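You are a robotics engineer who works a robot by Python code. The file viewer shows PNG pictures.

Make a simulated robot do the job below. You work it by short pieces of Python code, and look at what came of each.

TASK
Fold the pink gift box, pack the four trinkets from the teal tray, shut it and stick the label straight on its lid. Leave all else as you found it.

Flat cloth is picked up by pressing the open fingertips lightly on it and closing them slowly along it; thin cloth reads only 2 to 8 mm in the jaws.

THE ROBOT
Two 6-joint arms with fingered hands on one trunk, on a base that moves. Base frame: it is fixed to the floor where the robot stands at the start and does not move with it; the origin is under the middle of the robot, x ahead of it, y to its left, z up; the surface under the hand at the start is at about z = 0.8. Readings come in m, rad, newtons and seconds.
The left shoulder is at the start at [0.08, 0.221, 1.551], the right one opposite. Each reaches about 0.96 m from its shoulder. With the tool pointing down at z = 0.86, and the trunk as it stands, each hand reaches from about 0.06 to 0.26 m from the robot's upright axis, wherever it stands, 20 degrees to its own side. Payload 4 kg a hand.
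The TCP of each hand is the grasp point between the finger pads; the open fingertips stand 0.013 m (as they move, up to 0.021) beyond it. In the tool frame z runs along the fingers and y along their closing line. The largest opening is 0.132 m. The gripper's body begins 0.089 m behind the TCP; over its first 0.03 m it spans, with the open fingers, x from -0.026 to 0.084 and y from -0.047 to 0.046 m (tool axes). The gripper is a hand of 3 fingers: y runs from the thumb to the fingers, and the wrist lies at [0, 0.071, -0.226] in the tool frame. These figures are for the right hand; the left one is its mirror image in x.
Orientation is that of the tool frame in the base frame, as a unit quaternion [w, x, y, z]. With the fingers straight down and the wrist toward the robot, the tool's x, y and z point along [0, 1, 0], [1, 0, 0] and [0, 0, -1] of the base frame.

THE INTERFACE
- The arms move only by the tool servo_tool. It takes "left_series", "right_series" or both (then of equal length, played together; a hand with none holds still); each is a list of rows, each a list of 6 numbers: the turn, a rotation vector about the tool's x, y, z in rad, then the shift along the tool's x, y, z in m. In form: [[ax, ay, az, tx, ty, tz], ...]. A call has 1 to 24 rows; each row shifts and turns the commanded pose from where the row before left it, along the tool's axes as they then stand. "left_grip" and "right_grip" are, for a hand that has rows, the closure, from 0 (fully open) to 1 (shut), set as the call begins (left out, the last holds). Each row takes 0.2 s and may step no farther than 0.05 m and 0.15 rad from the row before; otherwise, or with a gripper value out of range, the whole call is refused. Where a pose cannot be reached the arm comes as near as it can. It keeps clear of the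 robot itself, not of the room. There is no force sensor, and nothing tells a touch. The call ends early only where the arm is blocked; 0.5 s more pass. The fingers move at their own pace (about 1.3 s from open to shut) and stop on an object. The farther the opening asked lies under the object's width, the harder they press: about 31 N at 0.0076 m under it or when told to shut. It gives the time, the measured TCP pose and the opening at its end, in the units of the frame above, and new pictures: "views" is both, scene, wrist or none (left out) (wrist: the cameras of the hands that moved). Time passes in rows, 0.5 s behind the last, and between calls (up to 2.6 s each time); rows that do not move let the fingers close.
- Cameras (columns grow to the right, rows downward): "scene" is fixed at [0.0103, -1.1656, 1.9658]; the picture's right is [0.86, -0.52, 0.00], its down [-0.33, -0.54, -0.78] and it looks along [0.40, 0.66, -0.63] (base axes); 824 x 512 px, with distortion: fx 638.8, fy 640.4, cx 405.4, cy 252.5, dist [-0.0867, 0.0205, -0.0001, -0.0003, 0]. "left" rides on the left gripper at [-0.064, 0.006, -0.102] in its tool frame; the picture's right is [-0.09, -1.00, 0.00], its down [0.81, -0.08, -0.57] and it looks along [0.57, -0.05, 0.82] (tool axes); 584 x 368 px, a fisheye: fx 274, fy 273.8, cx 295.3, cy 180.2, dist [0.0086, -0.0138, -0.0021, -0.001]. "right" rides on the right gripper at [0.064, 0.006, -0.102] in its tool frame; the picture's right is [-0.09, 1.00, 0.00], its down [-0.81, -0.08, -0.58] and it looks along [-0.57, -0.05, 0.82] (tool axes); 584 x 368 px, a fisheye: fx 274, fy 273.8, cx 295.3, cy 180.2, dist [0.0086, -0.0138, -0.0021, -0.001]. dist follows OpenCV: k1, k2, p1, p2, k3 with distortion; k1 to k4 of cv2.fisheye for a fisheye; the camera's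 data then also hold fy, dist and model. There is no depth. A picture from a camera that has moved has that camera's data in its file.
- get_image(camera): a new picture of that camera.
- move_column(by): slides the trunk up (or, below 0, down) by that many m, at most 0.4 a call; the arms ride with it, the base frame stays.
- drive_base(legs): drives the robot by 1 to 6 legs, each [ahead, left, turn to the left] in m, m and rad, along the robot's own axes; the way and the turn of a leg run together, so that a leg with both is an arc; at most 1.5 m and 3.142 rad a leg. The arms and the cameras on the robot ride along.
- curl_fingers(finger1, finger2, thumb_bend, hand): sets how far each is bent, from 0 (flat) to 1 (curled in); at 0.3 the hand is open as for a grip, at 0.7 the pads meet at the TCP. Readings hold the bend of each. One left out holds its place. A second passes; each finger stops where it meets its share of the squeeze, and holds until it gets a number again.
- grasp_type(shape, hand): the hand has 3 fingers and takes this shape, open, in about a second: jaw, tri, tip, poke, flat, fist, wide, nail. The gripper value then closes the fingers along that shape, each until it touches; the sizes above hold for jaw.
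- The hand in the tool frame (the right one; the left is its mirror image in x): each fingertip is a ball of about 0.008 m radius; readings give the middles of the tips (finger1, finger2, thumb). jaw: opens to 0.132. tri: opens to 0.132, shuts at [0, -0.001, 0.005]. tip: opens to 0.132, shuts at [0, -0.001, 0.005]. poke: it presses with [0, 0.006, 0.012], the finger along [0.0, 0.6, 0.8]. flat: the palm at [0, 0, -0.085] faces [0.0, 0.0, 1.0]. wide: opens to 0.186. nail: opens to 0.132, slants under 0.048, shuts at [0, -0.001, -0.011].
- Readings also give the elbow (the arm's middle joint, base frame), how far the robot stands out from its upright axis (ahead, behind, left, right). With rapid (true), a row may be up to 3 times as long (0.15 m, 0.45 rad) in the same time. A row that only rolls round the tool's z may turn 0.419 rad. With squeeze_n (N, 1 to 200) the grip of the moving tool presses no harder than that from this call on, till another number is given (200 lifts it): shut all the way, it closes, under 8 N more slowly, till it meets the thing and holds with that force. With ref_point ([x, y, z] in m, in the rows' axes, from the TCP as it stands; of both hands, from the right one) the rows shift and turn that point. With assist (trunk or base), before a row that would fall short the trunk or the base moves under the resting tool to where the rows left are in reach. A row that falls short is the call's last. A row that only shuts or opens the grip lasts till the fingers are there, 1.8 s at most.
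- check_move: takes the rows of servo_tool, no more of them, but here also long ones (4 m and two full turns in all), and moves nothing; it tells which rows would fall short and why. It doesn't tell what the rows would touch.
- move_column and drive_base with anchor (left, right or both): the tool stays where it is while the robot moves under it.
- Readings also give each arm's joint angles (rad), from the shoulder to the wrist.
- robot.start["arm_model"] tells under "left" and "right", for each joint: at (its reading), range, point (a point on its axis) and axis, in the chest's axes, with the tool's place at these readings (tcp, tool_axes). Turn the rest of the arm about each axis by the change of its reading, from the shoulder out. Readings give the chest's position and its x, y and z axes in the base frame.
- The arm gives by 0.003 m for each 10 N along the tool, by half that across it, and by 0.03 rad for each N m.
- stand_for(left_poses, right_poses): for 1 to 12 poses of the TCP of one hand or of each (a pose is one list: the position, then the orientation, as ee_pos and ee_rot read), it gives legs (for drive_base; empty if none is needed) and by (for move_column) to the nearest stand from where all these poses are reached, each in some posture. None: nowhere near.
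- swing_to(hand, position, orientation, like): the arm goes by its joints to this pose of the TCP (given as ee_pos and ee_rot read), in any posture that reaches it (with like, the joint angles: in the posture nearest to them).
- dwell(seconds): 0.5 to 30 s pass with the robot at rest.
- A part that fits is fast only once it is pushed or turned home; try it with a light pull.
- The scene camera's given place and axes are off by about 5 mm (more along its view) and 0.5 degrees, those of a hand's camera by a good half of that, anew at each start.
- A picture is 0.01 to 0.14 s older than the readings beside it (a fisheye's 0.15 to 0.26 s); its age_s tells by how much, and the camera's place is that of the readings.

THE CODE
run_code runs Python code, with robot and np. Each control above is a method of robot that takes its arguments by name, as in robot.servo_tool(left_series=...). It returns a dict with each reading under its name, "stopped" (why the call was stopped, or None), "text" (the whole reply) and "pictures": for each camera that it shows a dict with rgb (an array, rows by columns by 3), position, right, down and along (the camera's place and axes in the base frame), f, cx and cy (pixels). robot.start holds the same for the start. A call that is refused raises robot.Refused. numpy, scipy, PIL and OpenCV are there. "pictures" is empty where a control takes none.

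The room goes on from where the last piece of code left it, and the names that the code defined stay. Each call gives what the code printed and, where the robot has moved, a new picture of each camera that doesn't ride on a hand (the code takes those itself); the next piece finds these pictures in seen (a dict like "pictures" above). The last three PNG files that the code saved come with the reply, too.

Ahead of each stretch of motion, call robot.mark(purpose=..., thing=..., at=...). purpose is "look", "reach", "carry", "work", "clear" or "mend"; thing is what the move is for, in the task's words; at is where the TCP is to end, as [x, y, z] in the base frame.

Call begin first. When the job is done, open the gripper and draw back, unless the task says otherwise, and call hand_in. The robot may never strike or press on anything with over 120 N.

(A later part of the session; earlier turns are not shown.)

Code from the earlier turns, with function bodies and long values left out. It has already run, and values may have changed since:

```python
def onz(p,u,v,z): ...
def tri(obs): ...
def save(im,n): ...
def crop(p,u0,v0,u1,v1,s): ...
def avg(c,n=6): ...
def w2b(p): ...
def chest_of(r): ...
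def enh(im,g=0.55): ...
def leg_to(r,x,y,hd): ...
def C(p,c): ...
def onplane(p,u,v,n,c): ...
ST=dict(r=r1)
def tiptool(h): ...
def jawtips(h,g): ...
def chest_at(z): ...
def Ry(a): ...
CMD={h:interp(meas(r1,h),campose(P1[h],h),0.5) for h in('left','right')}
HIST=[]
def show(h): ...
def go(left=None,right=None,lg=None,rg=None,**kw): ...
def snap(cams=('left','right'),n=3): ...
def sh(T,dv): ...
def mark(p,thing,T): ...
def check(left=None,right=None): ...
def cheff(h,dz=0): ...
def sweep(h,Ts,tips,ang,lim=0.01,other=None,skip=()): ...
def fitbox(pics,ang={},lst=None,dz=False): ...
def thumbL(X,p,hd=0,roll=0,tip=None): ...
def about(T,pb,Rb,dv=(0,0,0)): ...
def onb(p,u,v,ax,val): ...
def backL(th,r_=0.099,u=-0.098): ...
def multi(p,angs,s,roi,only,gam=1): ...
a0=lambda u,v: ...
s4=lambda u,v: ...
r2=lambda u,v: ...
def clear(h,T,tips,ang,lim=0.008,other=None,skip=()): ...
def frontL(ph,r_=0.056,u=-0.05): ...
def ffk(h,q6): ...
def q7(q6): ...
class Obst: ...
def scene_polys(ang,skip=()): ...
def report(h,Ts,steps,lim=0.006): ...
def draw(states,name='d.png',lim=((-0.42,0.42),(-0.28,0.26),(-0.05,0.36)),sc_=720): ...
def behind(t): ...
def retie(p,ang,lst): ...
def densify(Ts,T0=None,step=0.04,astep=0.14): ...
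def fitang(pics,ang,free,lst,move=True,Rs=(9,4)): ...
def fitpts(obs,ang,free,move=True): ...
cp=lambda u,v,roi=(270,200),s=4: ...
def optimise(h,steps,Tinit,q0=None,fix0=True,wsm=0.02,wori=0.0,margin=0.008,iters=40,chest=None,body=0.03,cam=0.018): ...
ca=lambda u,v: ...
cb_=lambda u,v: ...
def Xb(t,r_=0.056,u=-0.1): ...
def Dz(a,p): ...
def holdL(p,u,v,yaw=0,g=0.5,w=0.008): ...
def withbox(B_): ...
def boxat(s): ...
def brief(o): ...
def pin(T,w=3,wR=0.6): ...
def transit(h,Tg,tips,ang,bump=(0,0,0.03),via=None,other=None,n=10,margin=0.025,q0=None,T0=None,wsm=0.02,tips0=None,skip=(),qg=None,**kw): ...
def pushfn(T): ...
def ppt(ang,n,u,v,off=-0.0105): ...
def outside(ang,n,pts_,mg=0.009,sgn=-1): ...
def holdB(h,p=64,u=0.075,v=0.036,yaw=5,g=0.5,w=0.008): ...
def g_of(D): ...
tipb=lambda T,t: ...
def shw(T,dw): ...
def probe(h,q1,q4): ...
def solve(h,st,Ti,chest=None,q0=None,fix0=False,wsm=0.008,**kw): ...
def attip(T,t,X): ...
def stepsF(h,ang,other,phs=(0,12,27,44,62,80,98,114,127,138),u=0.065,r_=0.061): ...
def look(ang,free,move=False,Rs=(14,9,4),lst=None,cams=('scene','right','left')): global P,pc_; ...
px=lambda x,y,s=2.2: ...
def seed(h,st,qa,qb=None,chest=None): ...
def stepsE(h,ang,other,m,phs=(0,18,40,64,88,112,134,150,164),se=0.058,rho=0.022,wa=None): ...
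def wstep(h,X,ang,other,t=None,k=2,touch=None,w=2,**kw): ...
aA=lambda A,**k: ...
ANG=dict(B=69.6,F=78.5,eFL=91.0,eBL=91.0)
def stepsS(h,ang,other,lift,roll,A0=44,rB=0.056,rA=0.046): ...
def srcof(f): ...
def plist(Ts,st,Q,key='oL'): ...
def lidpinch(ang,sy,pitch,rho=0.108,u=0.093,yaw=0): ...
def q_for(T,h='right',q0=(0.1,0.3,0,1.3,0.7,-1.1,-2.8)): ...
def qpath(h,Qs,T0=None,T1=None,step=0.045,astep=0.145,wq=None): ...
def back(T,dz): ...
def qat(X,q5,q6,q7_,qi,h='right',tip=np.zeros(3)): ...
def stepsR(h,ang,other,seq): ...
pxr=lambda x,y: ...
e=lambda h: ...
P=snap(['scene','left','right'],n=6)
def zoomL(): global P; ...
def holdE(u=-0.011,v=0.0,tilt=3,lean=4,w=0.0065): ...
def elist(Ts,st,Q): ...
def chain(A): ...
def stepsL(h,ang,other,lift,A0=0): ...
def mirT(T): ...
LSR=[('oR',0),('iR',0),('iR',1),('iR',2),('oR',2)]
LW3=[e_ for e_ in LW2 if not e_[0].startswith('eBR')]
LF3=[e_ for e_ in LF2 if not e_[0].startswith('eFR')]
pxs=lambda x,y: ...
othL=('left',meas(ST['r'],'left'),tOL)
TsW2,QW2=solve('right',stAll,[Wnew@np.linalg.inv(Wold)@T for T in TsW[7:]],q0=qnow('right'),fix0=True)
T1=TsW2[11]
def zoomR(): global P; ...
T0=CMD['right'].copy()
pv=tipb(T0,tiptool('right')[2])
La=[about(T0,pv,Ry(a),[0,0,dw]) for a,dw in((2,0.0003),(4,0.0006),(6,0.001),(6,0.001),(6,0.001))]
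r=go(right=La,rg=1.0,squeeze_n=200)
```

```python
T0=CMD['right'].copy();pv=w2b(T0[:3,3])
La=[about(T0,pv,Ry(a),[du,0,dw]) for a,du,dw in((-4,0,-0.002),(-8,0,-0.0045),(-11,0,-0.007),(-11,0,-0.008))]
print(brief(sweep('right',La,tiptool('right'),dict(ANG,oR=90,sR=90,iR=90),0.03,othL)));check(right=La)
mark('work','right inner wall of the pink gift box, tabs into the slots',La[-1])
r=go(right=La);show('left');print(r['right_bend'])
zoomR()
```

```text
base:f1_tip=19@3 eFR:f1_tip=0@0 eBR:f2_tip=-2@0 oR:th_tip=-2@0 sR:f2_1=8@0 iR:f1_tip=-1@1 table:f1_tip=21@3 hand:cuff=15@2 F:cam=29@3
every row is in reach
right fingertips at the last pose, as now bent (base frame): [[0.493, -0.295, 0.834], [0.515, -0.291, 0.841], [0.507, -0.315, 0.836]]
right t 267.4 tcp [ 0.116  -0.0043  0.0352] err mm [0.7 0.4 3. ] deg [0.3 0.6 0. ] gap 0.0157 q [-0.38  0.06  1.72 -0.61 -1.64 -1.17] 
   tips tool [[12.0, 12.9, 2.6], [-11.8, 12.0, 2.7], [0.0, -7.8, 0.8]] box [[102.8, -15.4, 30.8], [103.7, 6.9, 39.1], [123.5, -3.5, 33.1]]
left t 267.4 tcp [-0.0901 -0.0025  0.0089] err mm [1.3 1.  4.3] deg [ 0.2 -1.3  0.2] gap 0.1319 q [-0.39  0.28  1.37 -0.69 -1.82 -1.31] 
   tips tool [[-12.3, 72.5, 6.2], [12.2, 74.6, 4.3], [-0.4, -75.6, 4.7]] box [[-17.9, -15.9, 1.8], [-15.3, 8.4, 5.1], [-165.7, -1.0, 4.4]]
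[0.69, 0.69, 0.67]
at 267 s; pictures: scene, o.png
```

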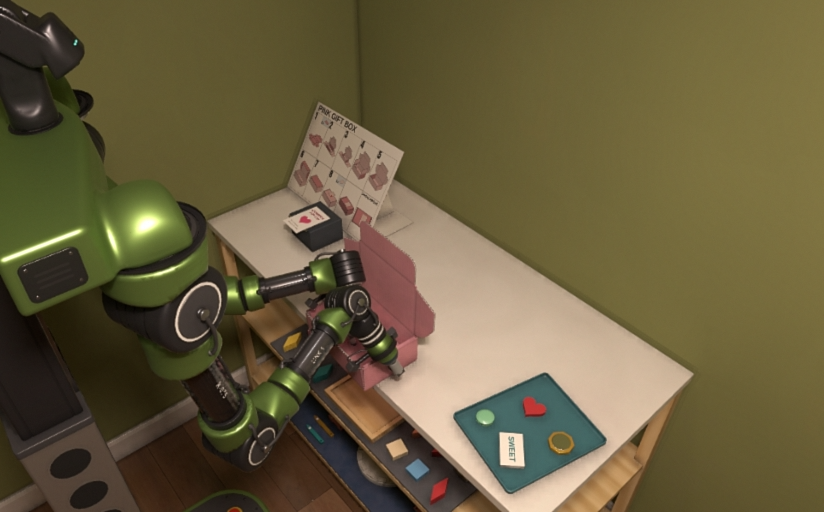

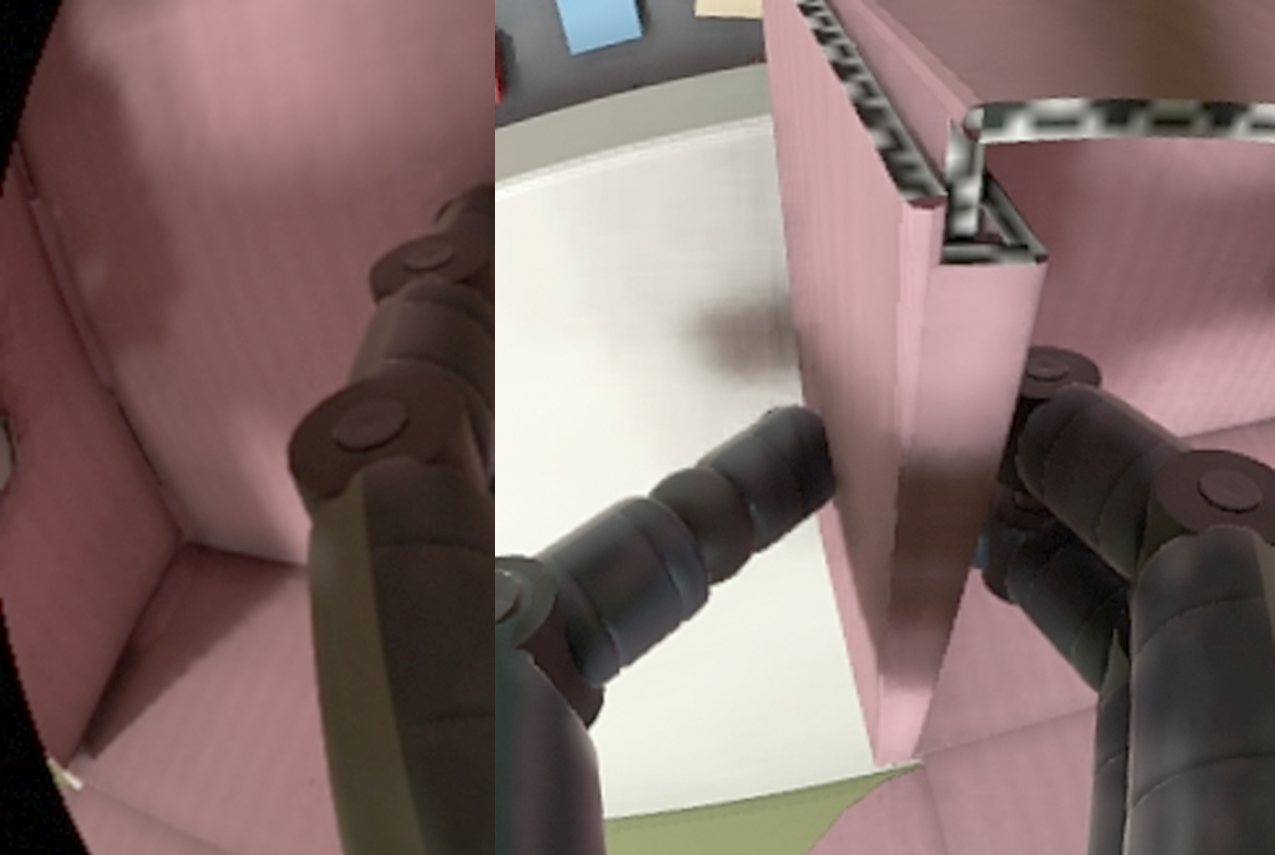

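```python
print([(i,H[0]['t']) for i,H in enumerate(HIST)][-14:])
i253=[i for i,H in enumerate(HIST) if abs(H[0]['t']-252.9)<0.2][-1];i249=[i for i,H in enumerate(HIST) if abs(H[0]['t']-249.9)<0.2][-1]
i266=[i for i,H in enumerate(HIST) if abs(H[0]['t']-266.2)<0.2][-1]
pn=avg('left',12)
ims=[enh(crop(p,0,90,90,240,5.3),0.55) for p in(HIST[i249][1]['left'],HIST[i253][1]['left'],HIST[i266][1]['left'],pn)]
save(np.hstack(ims),'o.png')
```

```text
[(65, 219.5), (66, 221.0), (67, 221.0), (68, 226.7), (69, 229.5), (70, 241.7), (71, 249.9), (72, 252.9), (73, 252.9), (74, 258.0), (75, 261.9), (76, 264.9), (77, 266.2), (78, 267.4)]
at 267 s; pictures: o.png
```

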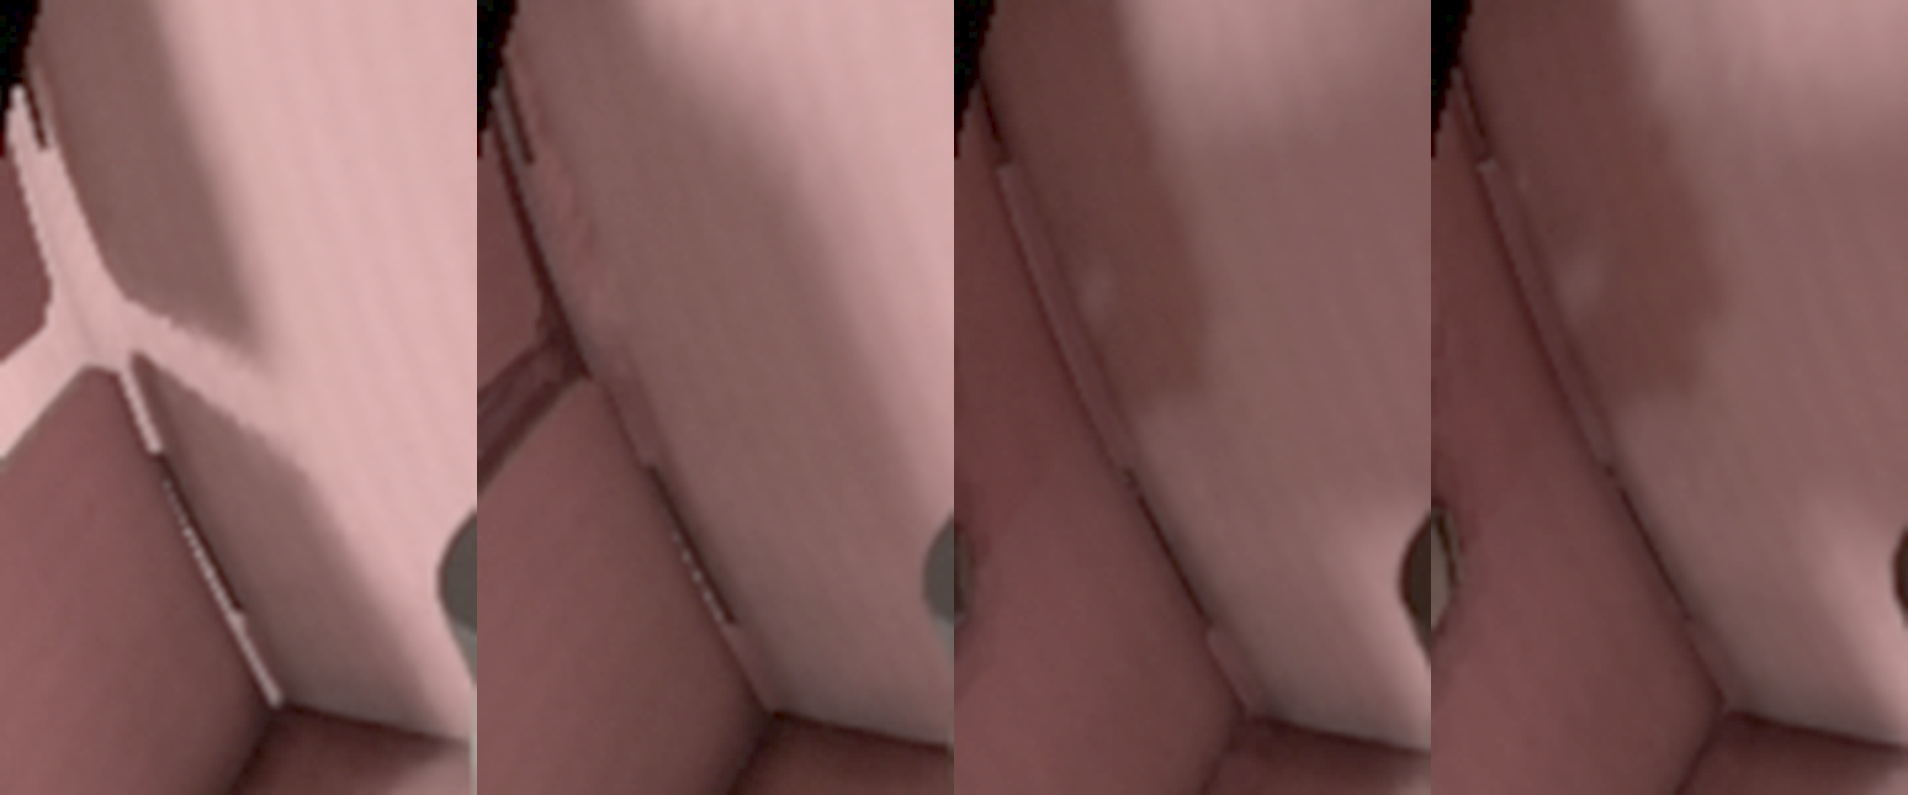

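```python
ims=[enh(crop(HIST[69][1]['right'],120,0,210,150,5.3),0.6),enh(crop(HIST[68][1]['right'],235,90,325,240,5.3),0.6),enh(crop(HIST[75][1]['right'],470,10,560,160,5.3),0.5),enh(crop(HIST[71][1]['left'],310,10,400,160,5.3),0.6)]
save(np.hstack(ims),'o.png')
```

```text
at 267 s; pictures: o.png
```

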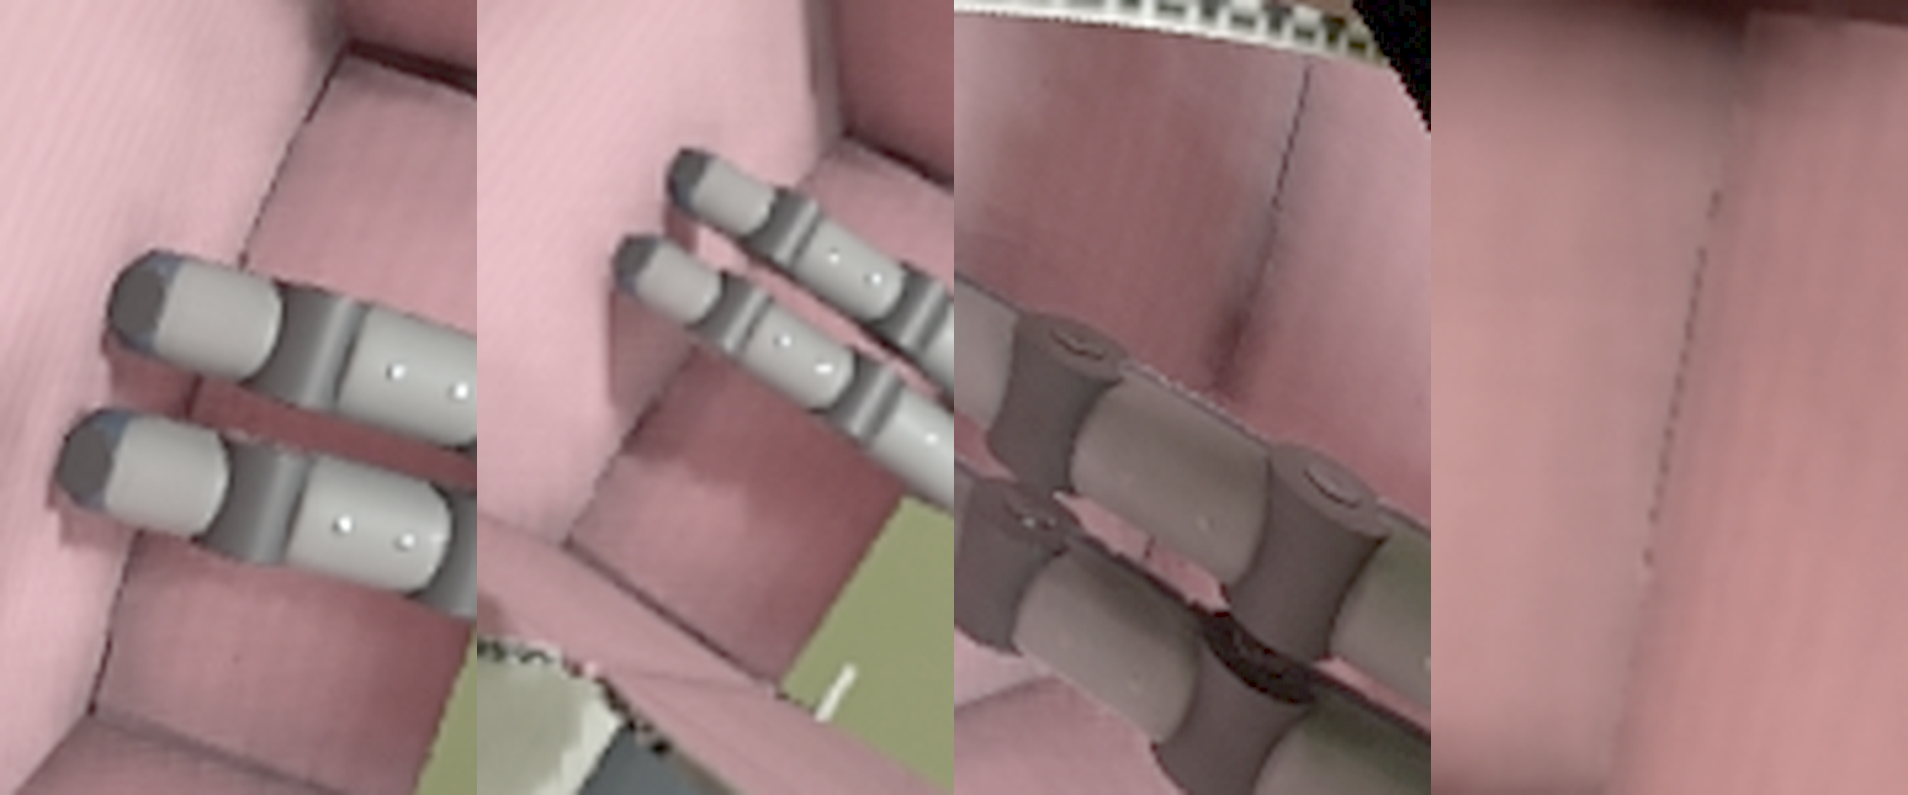

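```python
T0=CMD['right'].copy();pv=w2b(T0[:3,3])
La=[about(T0,pv,Ry(a),[0,0,dw]) for a,dw in((-1,-0.0025),(-2,-0.005),(-2,-0.005))]
mark('work','right inner wall of the pink gift box, tabs into the slots',La[-1])
r=go(right=La);show('left');print(r['right_bend'])
pn2=avg('left',12)
ims=[enh(crop(p,0,90,90,240,5.3),0.55) for p in(HIST[i266][1]['left'],pn,pn2)]+[enh(crop(avg('right',4),290,20,400,170,5.3),0.65)]
save(np.hstack(ims),'o.png')
```

```text
right t 268.1 tcp [ 0.1154 -0.0046  0.0347] err mm [0.1 0.  7.5] deg [0.6 0.6 0.2] gap 0.0163 q [-0.4   0.06  1.7  -0.65 -1.64 -1.15] 
   tips tool [[11.6, 11.7, 2.2], [-11.8, 12.0, 2.7], [0.2, -7.5, 0.6]] box [[103.7, -15.4, 30.1], [103.0, 6.5, 38.2], [122.7, -4.1, 33.0]]
left t 268.1 tcp [-0.0901 -0.0027  0.0089] err mm [1.4 0.8 4.3] deg [ 0.2 -1.3  0.3] gap 0.1319 q [-0.39  0.28  1.37 -0.69 -1.82 -1.3 ] 
   tips tool [[-12.3, 72.5, 6.2], [12.2, 74.6, 4.3], [-0.4, -75.6, 4.7]] box [[-17.8, -16.0, 1.8], [-15.2, 8.3, 5.1], [-165.7, -1.3, 4.4]]
[0.69, 0.69, 0.67]
at 268 s; pictures: scene
```

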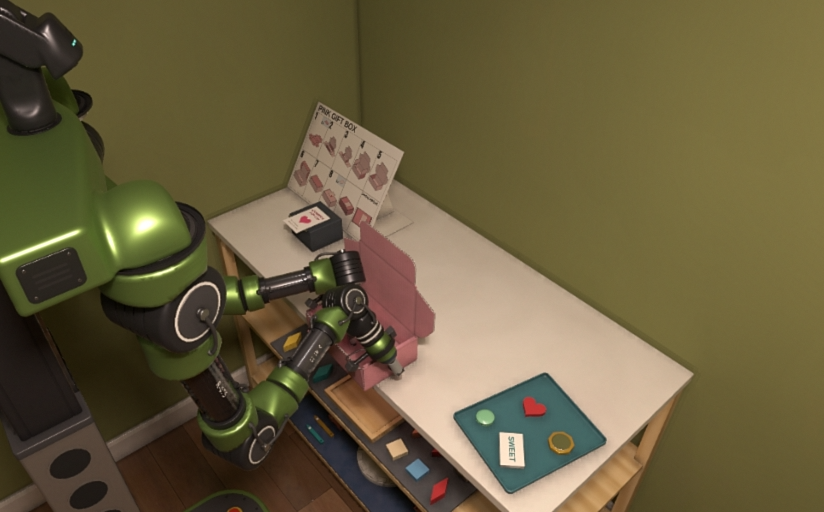

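```python
ims=[enh(crop(p,0,90,90,240,5.3),0.55) for p in(HIST[i266][1]['left'],pn,pn2)]
save(np.hstack(ims),'o2.png');save(enh(crop(avg('right',4),270,10,400,170,5),0.65),'l.png')
```

```text
at 268 s; pictures: o2.png, l.png
```

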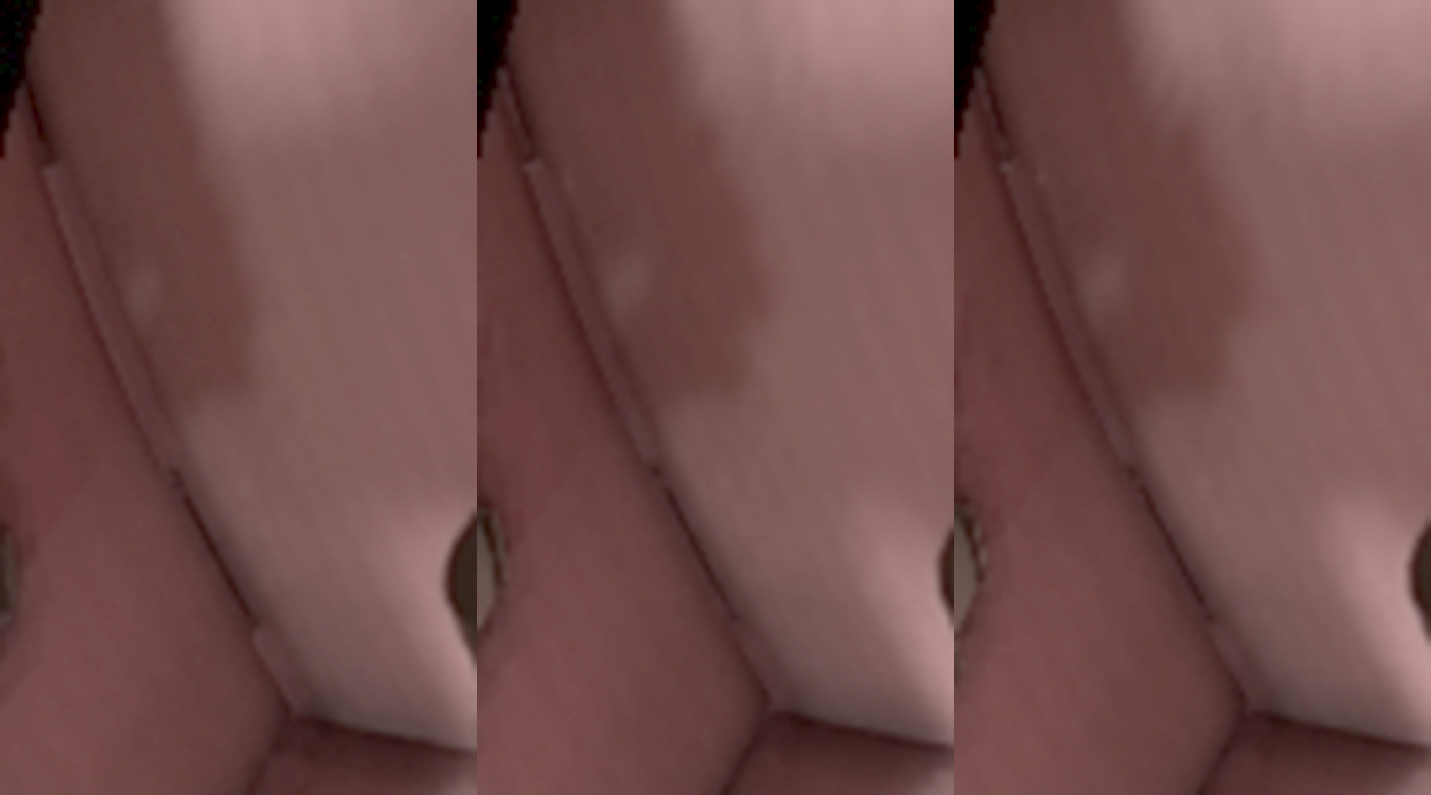

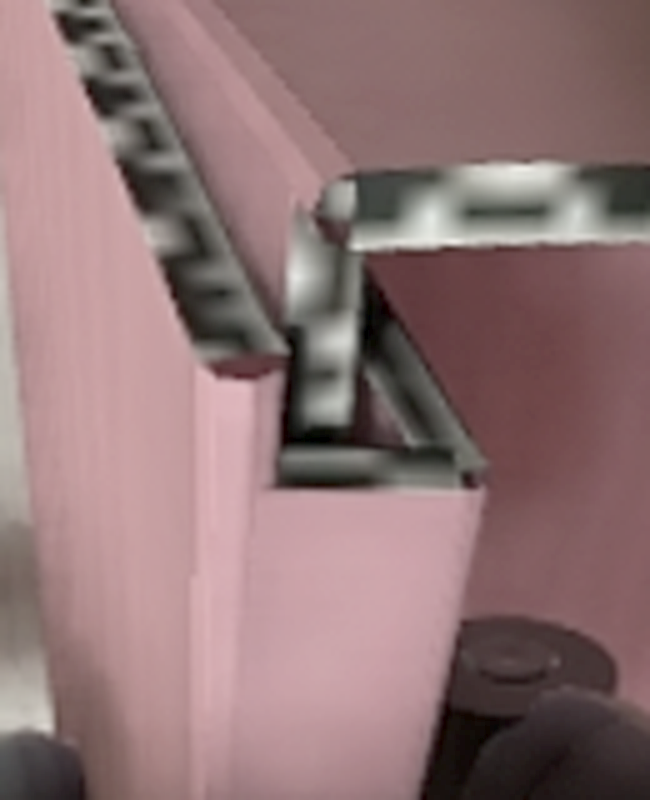

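```python
T1=sh(CMD['right'],[0,0,0.005]);T2=sh(CMD['right'],[0,0,0.008])
mark('clear','right side wall of the pink gift box',T2)
r=go(right=[T1,T2],rg=0.62);show('left')
pn3=avg('left',12)
ims=[enh(crop(p,0,90,90,240,5.3),0.55) for p in(pn2,pn3)]+[enh(crop(avg('right',4),270,10,400,160,5.3),0.65)]
save(np.hstack(ims),'o2.png')
```

```text
right t 269.6 tcp [ 0.1142 -0.0047  0.0364] err mm [-1.1 -0.1  1.2] deg [0.2 0.2 0.2] gap 0.0494 q [-0.4   0.06  1.71 -0.65 -1.65 -1.16] 
   tips tool [[11.4, 32.5, 5.0], [-12.2, 32.2, 4.6], [-0.2, -32.7, 3.7]] box [[81.5, -15.8, 32.1], [81.5, 6.1, 40.8], [146.0, -1.1, 28.7]]
left t 269.6 tcp [-0.0909 -0.0021  0.0098] err mm [0.6 1.4 5.2] deg [ 0.2 -1.3  0.1] gap 0.1315 q [-0.39  0.28  1.37 -0.69 -1.82 -1.31] 
   tips tool [[-12.5, 73.6, 4.8], [12.2, 74.6, 4.3], [-0.4, -75.6, 4.7]] box [[-17.6, -16.0, 4.1], [-16.0, 8.6, 6.0], [-166.5, -0.4, 5.3]]
at 270 s; pictures: scene, o2.png
```

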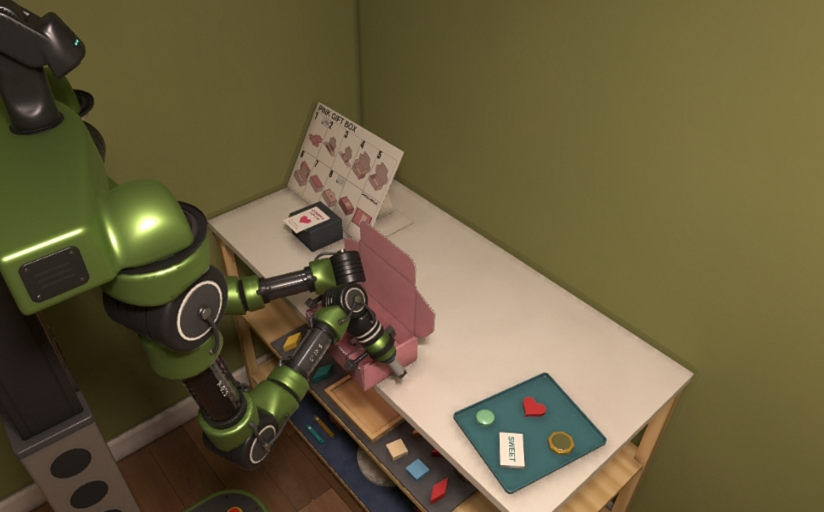

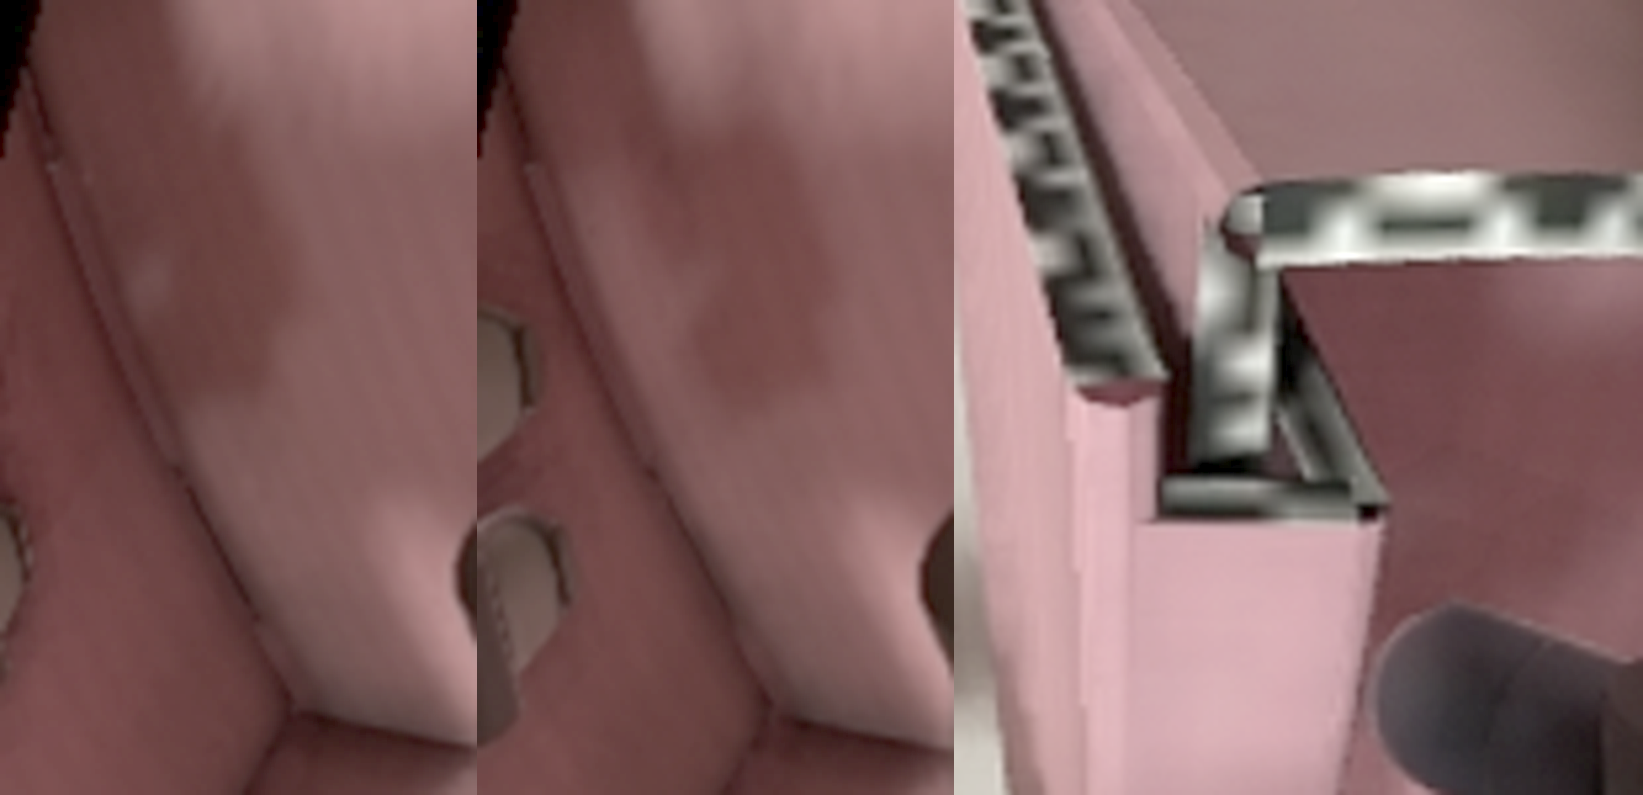

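```python
prn=avg('right',8);pl221=HIST[66][1]['left'];pl250=HIST[71][1]['left'];pln=avg('left',8)
save(np.hstack([enh(crop(pl221,320,0,390,50,12),0.7),enh(crop(prn,295,70,365,120,12),0.7)]),'o2.png')
save(enh(crop(pln,480,0,560,70,10),0.6),'l.png')
```

```text
at 270 s; pictures: o2.png, l.png
```

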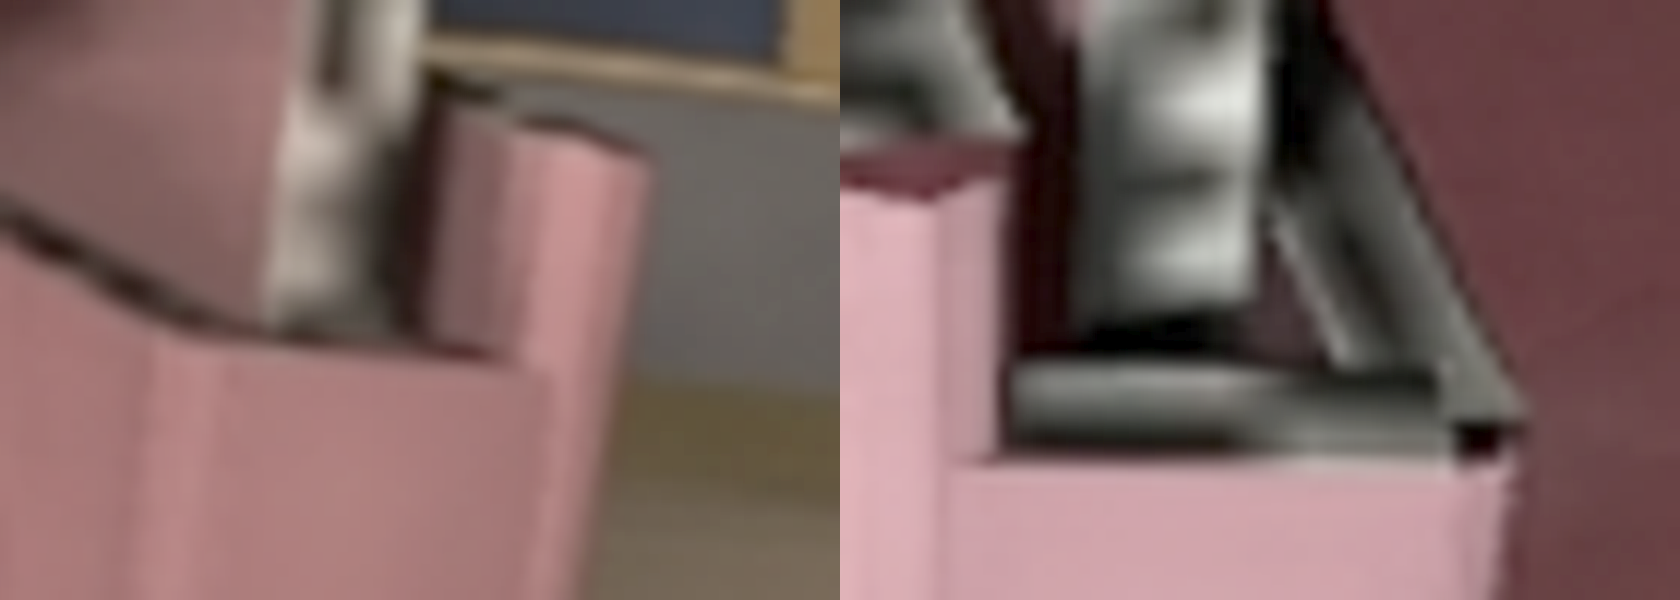

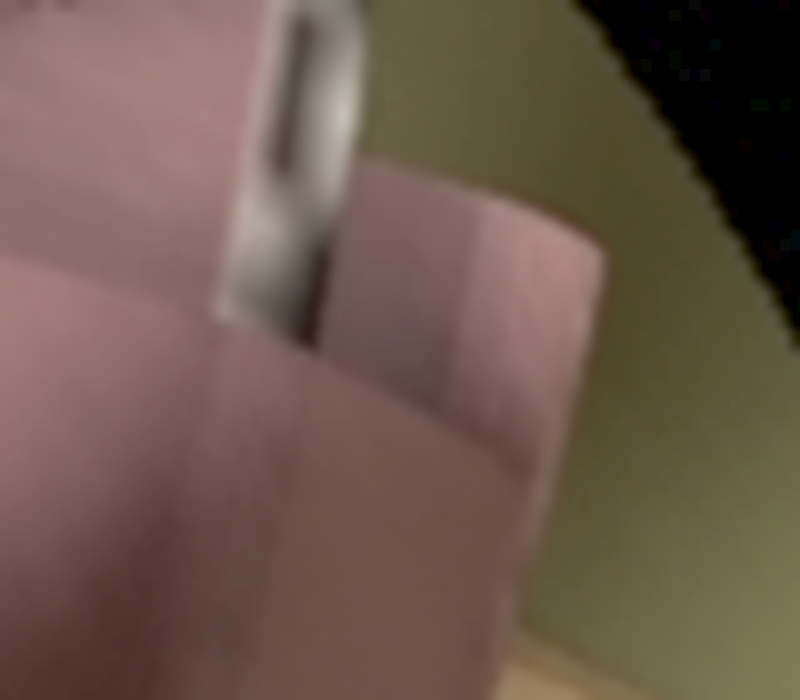

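```python
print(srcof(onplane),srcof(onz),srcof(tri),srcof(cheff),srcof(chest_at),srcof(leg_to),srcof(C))
ps=C(avg('scene',8),'scene')
save(crop(ps,445,365,615,500,8),'o2.png')
```

```text
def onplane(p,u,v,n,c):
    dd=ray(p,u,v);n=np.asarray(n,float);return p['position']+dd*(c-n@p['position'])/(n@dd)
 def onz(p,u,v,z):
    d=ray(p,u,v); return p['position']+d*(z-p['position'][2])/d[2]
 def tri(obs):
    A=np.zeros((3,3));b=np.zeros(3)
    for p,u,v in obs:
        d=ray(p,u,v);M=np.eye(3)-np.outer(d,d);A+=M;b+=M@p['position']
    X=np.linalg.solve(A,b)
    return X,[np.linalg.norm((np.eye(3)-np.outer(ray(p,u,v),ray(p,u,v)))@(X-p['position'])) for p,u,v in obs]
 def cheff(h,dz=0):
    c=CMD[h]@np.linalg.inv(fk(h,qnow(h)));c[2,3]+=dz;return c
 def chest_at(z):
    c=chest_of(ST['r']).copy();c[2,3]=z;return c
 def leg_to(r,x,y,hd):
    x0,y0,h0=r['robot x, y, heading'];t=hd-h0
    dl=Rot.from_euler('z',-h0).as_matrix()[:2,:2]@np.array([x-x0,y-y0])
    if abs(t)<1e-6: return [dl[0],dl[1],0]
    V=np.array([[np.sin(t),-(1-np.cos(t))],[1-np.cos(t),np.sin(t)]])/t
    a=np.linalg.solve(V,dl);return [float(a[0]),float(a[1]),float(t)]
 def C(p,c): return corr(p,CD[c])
at 270 s; pictures: o2.png
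```

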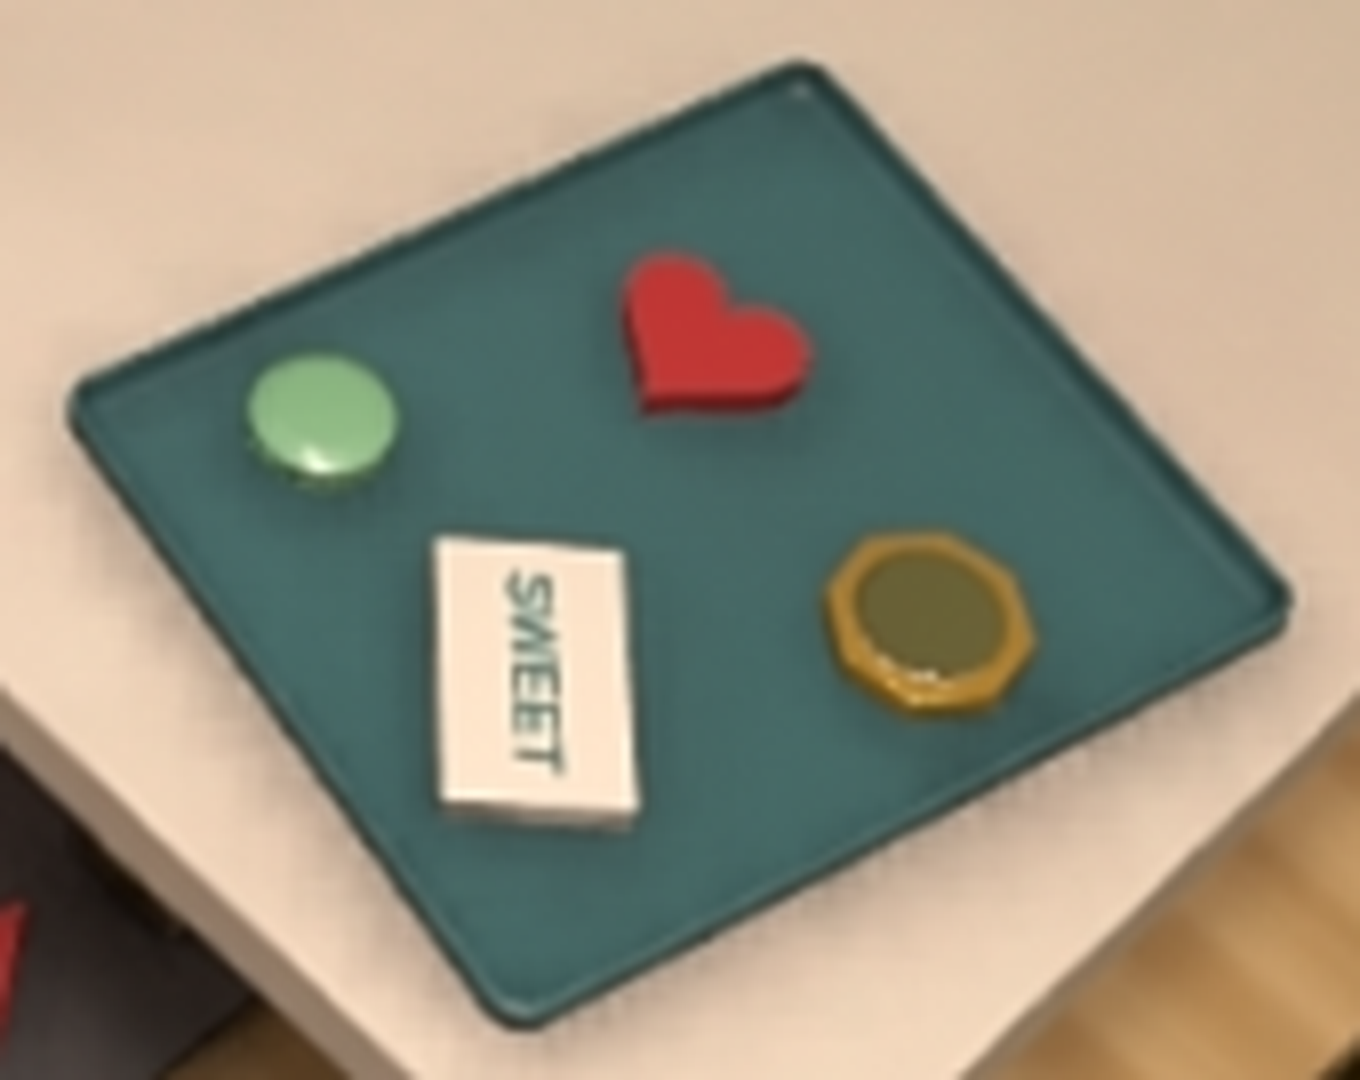

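```python
p75=C(HIST[75][1]['right'],'right');prn=C(prn,'right')
save(crop(p75,0,225,130,340,9),'o2.png');save(crop(prn,0,0,584,368,2.2),'l.png')
```

```text
at 270 s; pictures: o2.png, l.png
```

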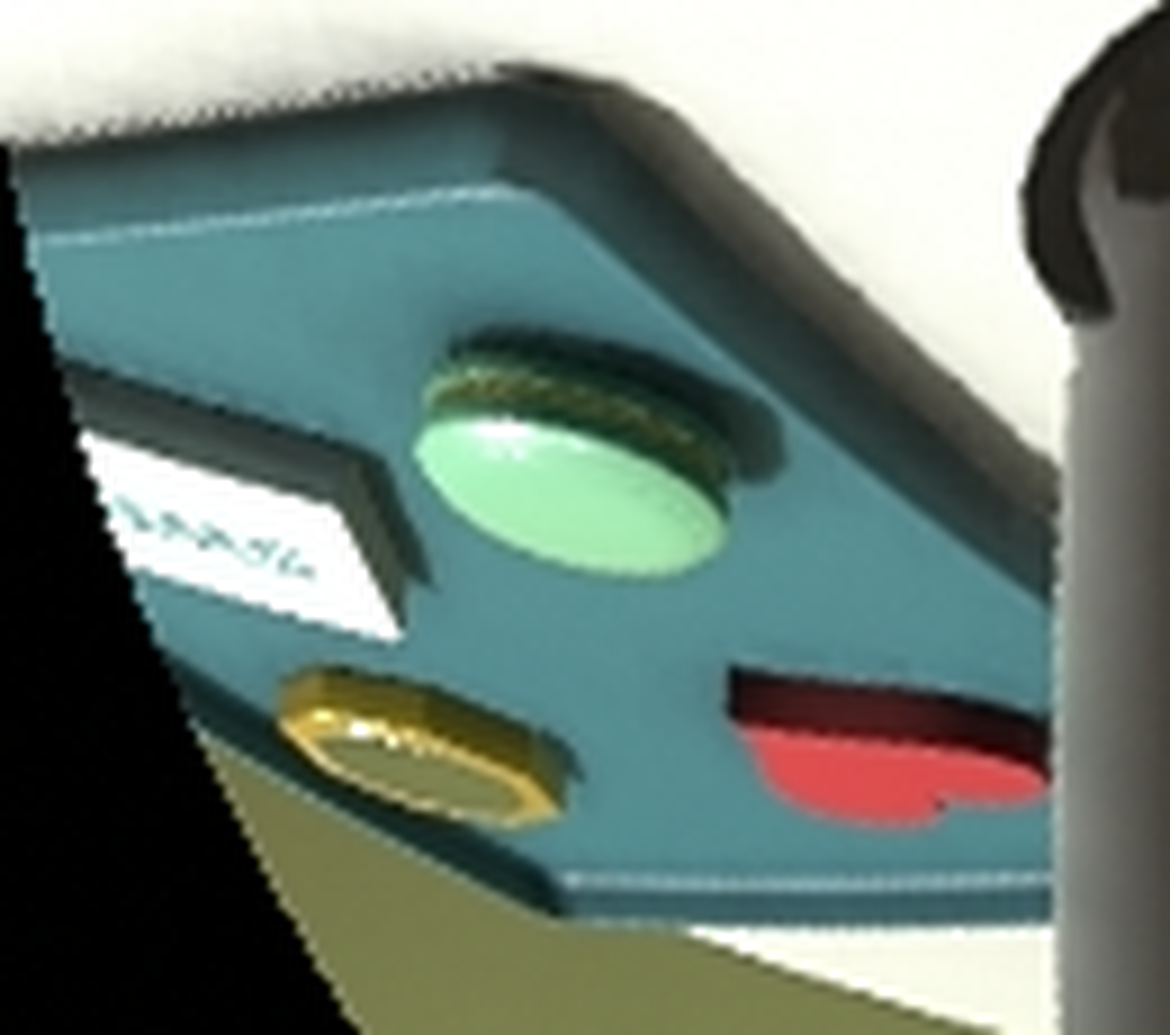

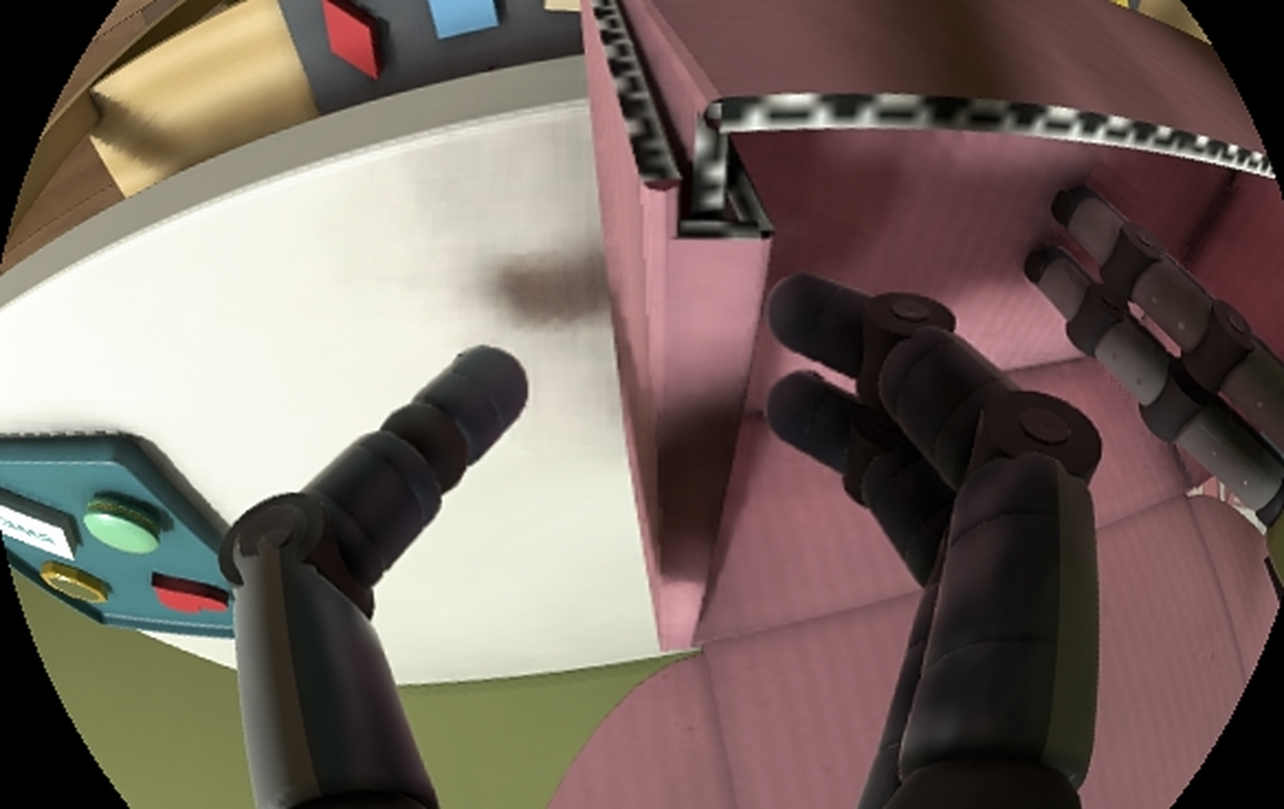

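```python
s8=lambda x,y:((x+.5)/8-.5+445,(y+.5)/8-.5+365);r9=lambda x,y:((x+.5)/9-.5,(y+.5)/9-.5+225)
for n_,a1,a2 in(('sweet TL top',s8(435,538),r9(335,510)),('sweet TR top',s8(622,552),r9(402,640)),('heart tip top',s8(645,395),r9(733,718)),('heart tip bot',s8(643,415),r9(730,668)),('heart notch',s8(728,305),r9(945,803)),('macaron',s8(323,412),r9(572,497)),('mirror',s8(930,612),r9(422,768))):
    X,e_=tri([(ps,*a1),(p75,*a2)]);print(n_,X.round(4),np.round(e_,4))
zt=0.8185
SW=np.array([onz(ps,*s8(*p),zt) for p in((435,538),(622,552),(638,806),(442,798))]);print(SW.round(4),SW.mean(0),[round(np.linalg.norm(SW[i]-SW[i-1]),4) for i in range(4)],np.degrees(np.arctan2(*(SW[1]+SW[2]-SW[0]-SW[3])[1::-1])))
HT=np.array([onz(ps,*s8(*p),zt) for p in((645,395),(624,290),(668,253),(728,305),(775,305),(810,352),(770,392))]);print(HT.round(4))
print('mac',[onz(ps,*s8(*p),0.822).round(4) for p in((248,412),(398,415),(323,353))])
print('mir',np.array([onz(ps,*s8(*p),0.816) for p in((880,535),(950,535),(1012,573),(1035,640),(990,697),(915,703),(850,662),(825,597))]).round(4))
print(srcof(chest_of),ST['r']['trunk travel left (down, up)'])
```

```text
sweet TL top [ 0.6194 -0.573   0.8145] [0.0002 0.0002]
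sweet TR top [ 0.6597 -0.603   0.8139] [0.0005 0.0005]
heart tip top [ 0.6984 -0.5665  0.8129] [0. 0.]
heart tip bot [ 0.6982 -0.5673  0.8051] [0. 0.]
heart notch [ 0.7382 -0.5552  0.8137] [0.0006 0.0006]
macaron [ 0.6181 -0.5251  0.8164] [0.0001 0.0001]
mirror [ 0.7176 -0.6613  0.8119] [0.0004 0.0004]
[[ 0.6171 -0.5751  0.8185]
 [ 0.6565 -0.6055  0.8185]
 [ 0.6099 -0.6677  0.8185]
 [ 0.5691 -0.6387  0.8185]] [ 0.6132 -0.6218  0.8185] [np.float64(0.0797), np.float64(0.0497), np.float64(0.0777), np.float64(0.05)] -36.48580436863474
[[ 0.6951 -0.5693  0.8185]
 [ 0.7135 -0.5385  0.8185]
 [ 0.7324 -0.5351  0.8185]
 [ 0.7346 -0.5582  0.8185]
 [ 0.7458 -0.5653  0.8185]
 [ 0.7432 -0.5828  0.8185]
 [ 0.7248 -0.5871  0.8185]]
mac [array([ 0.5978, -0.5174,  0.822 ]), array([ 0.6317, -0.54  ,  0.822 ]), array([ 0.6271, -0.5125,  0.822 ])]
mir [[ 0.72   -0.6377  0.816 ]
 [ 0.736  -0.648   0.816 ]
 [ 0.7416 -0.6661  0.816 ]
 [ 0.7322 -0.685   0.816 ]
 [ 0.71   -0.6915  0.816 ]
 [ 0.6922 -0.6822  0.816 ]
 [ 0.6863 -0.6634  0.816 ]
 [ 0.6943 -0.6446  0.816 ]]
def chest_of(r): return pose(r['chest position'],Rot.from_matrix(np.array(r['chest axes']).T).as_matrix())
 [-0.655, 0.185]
at 270 s; pictures: none, as the robot has not moved
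```

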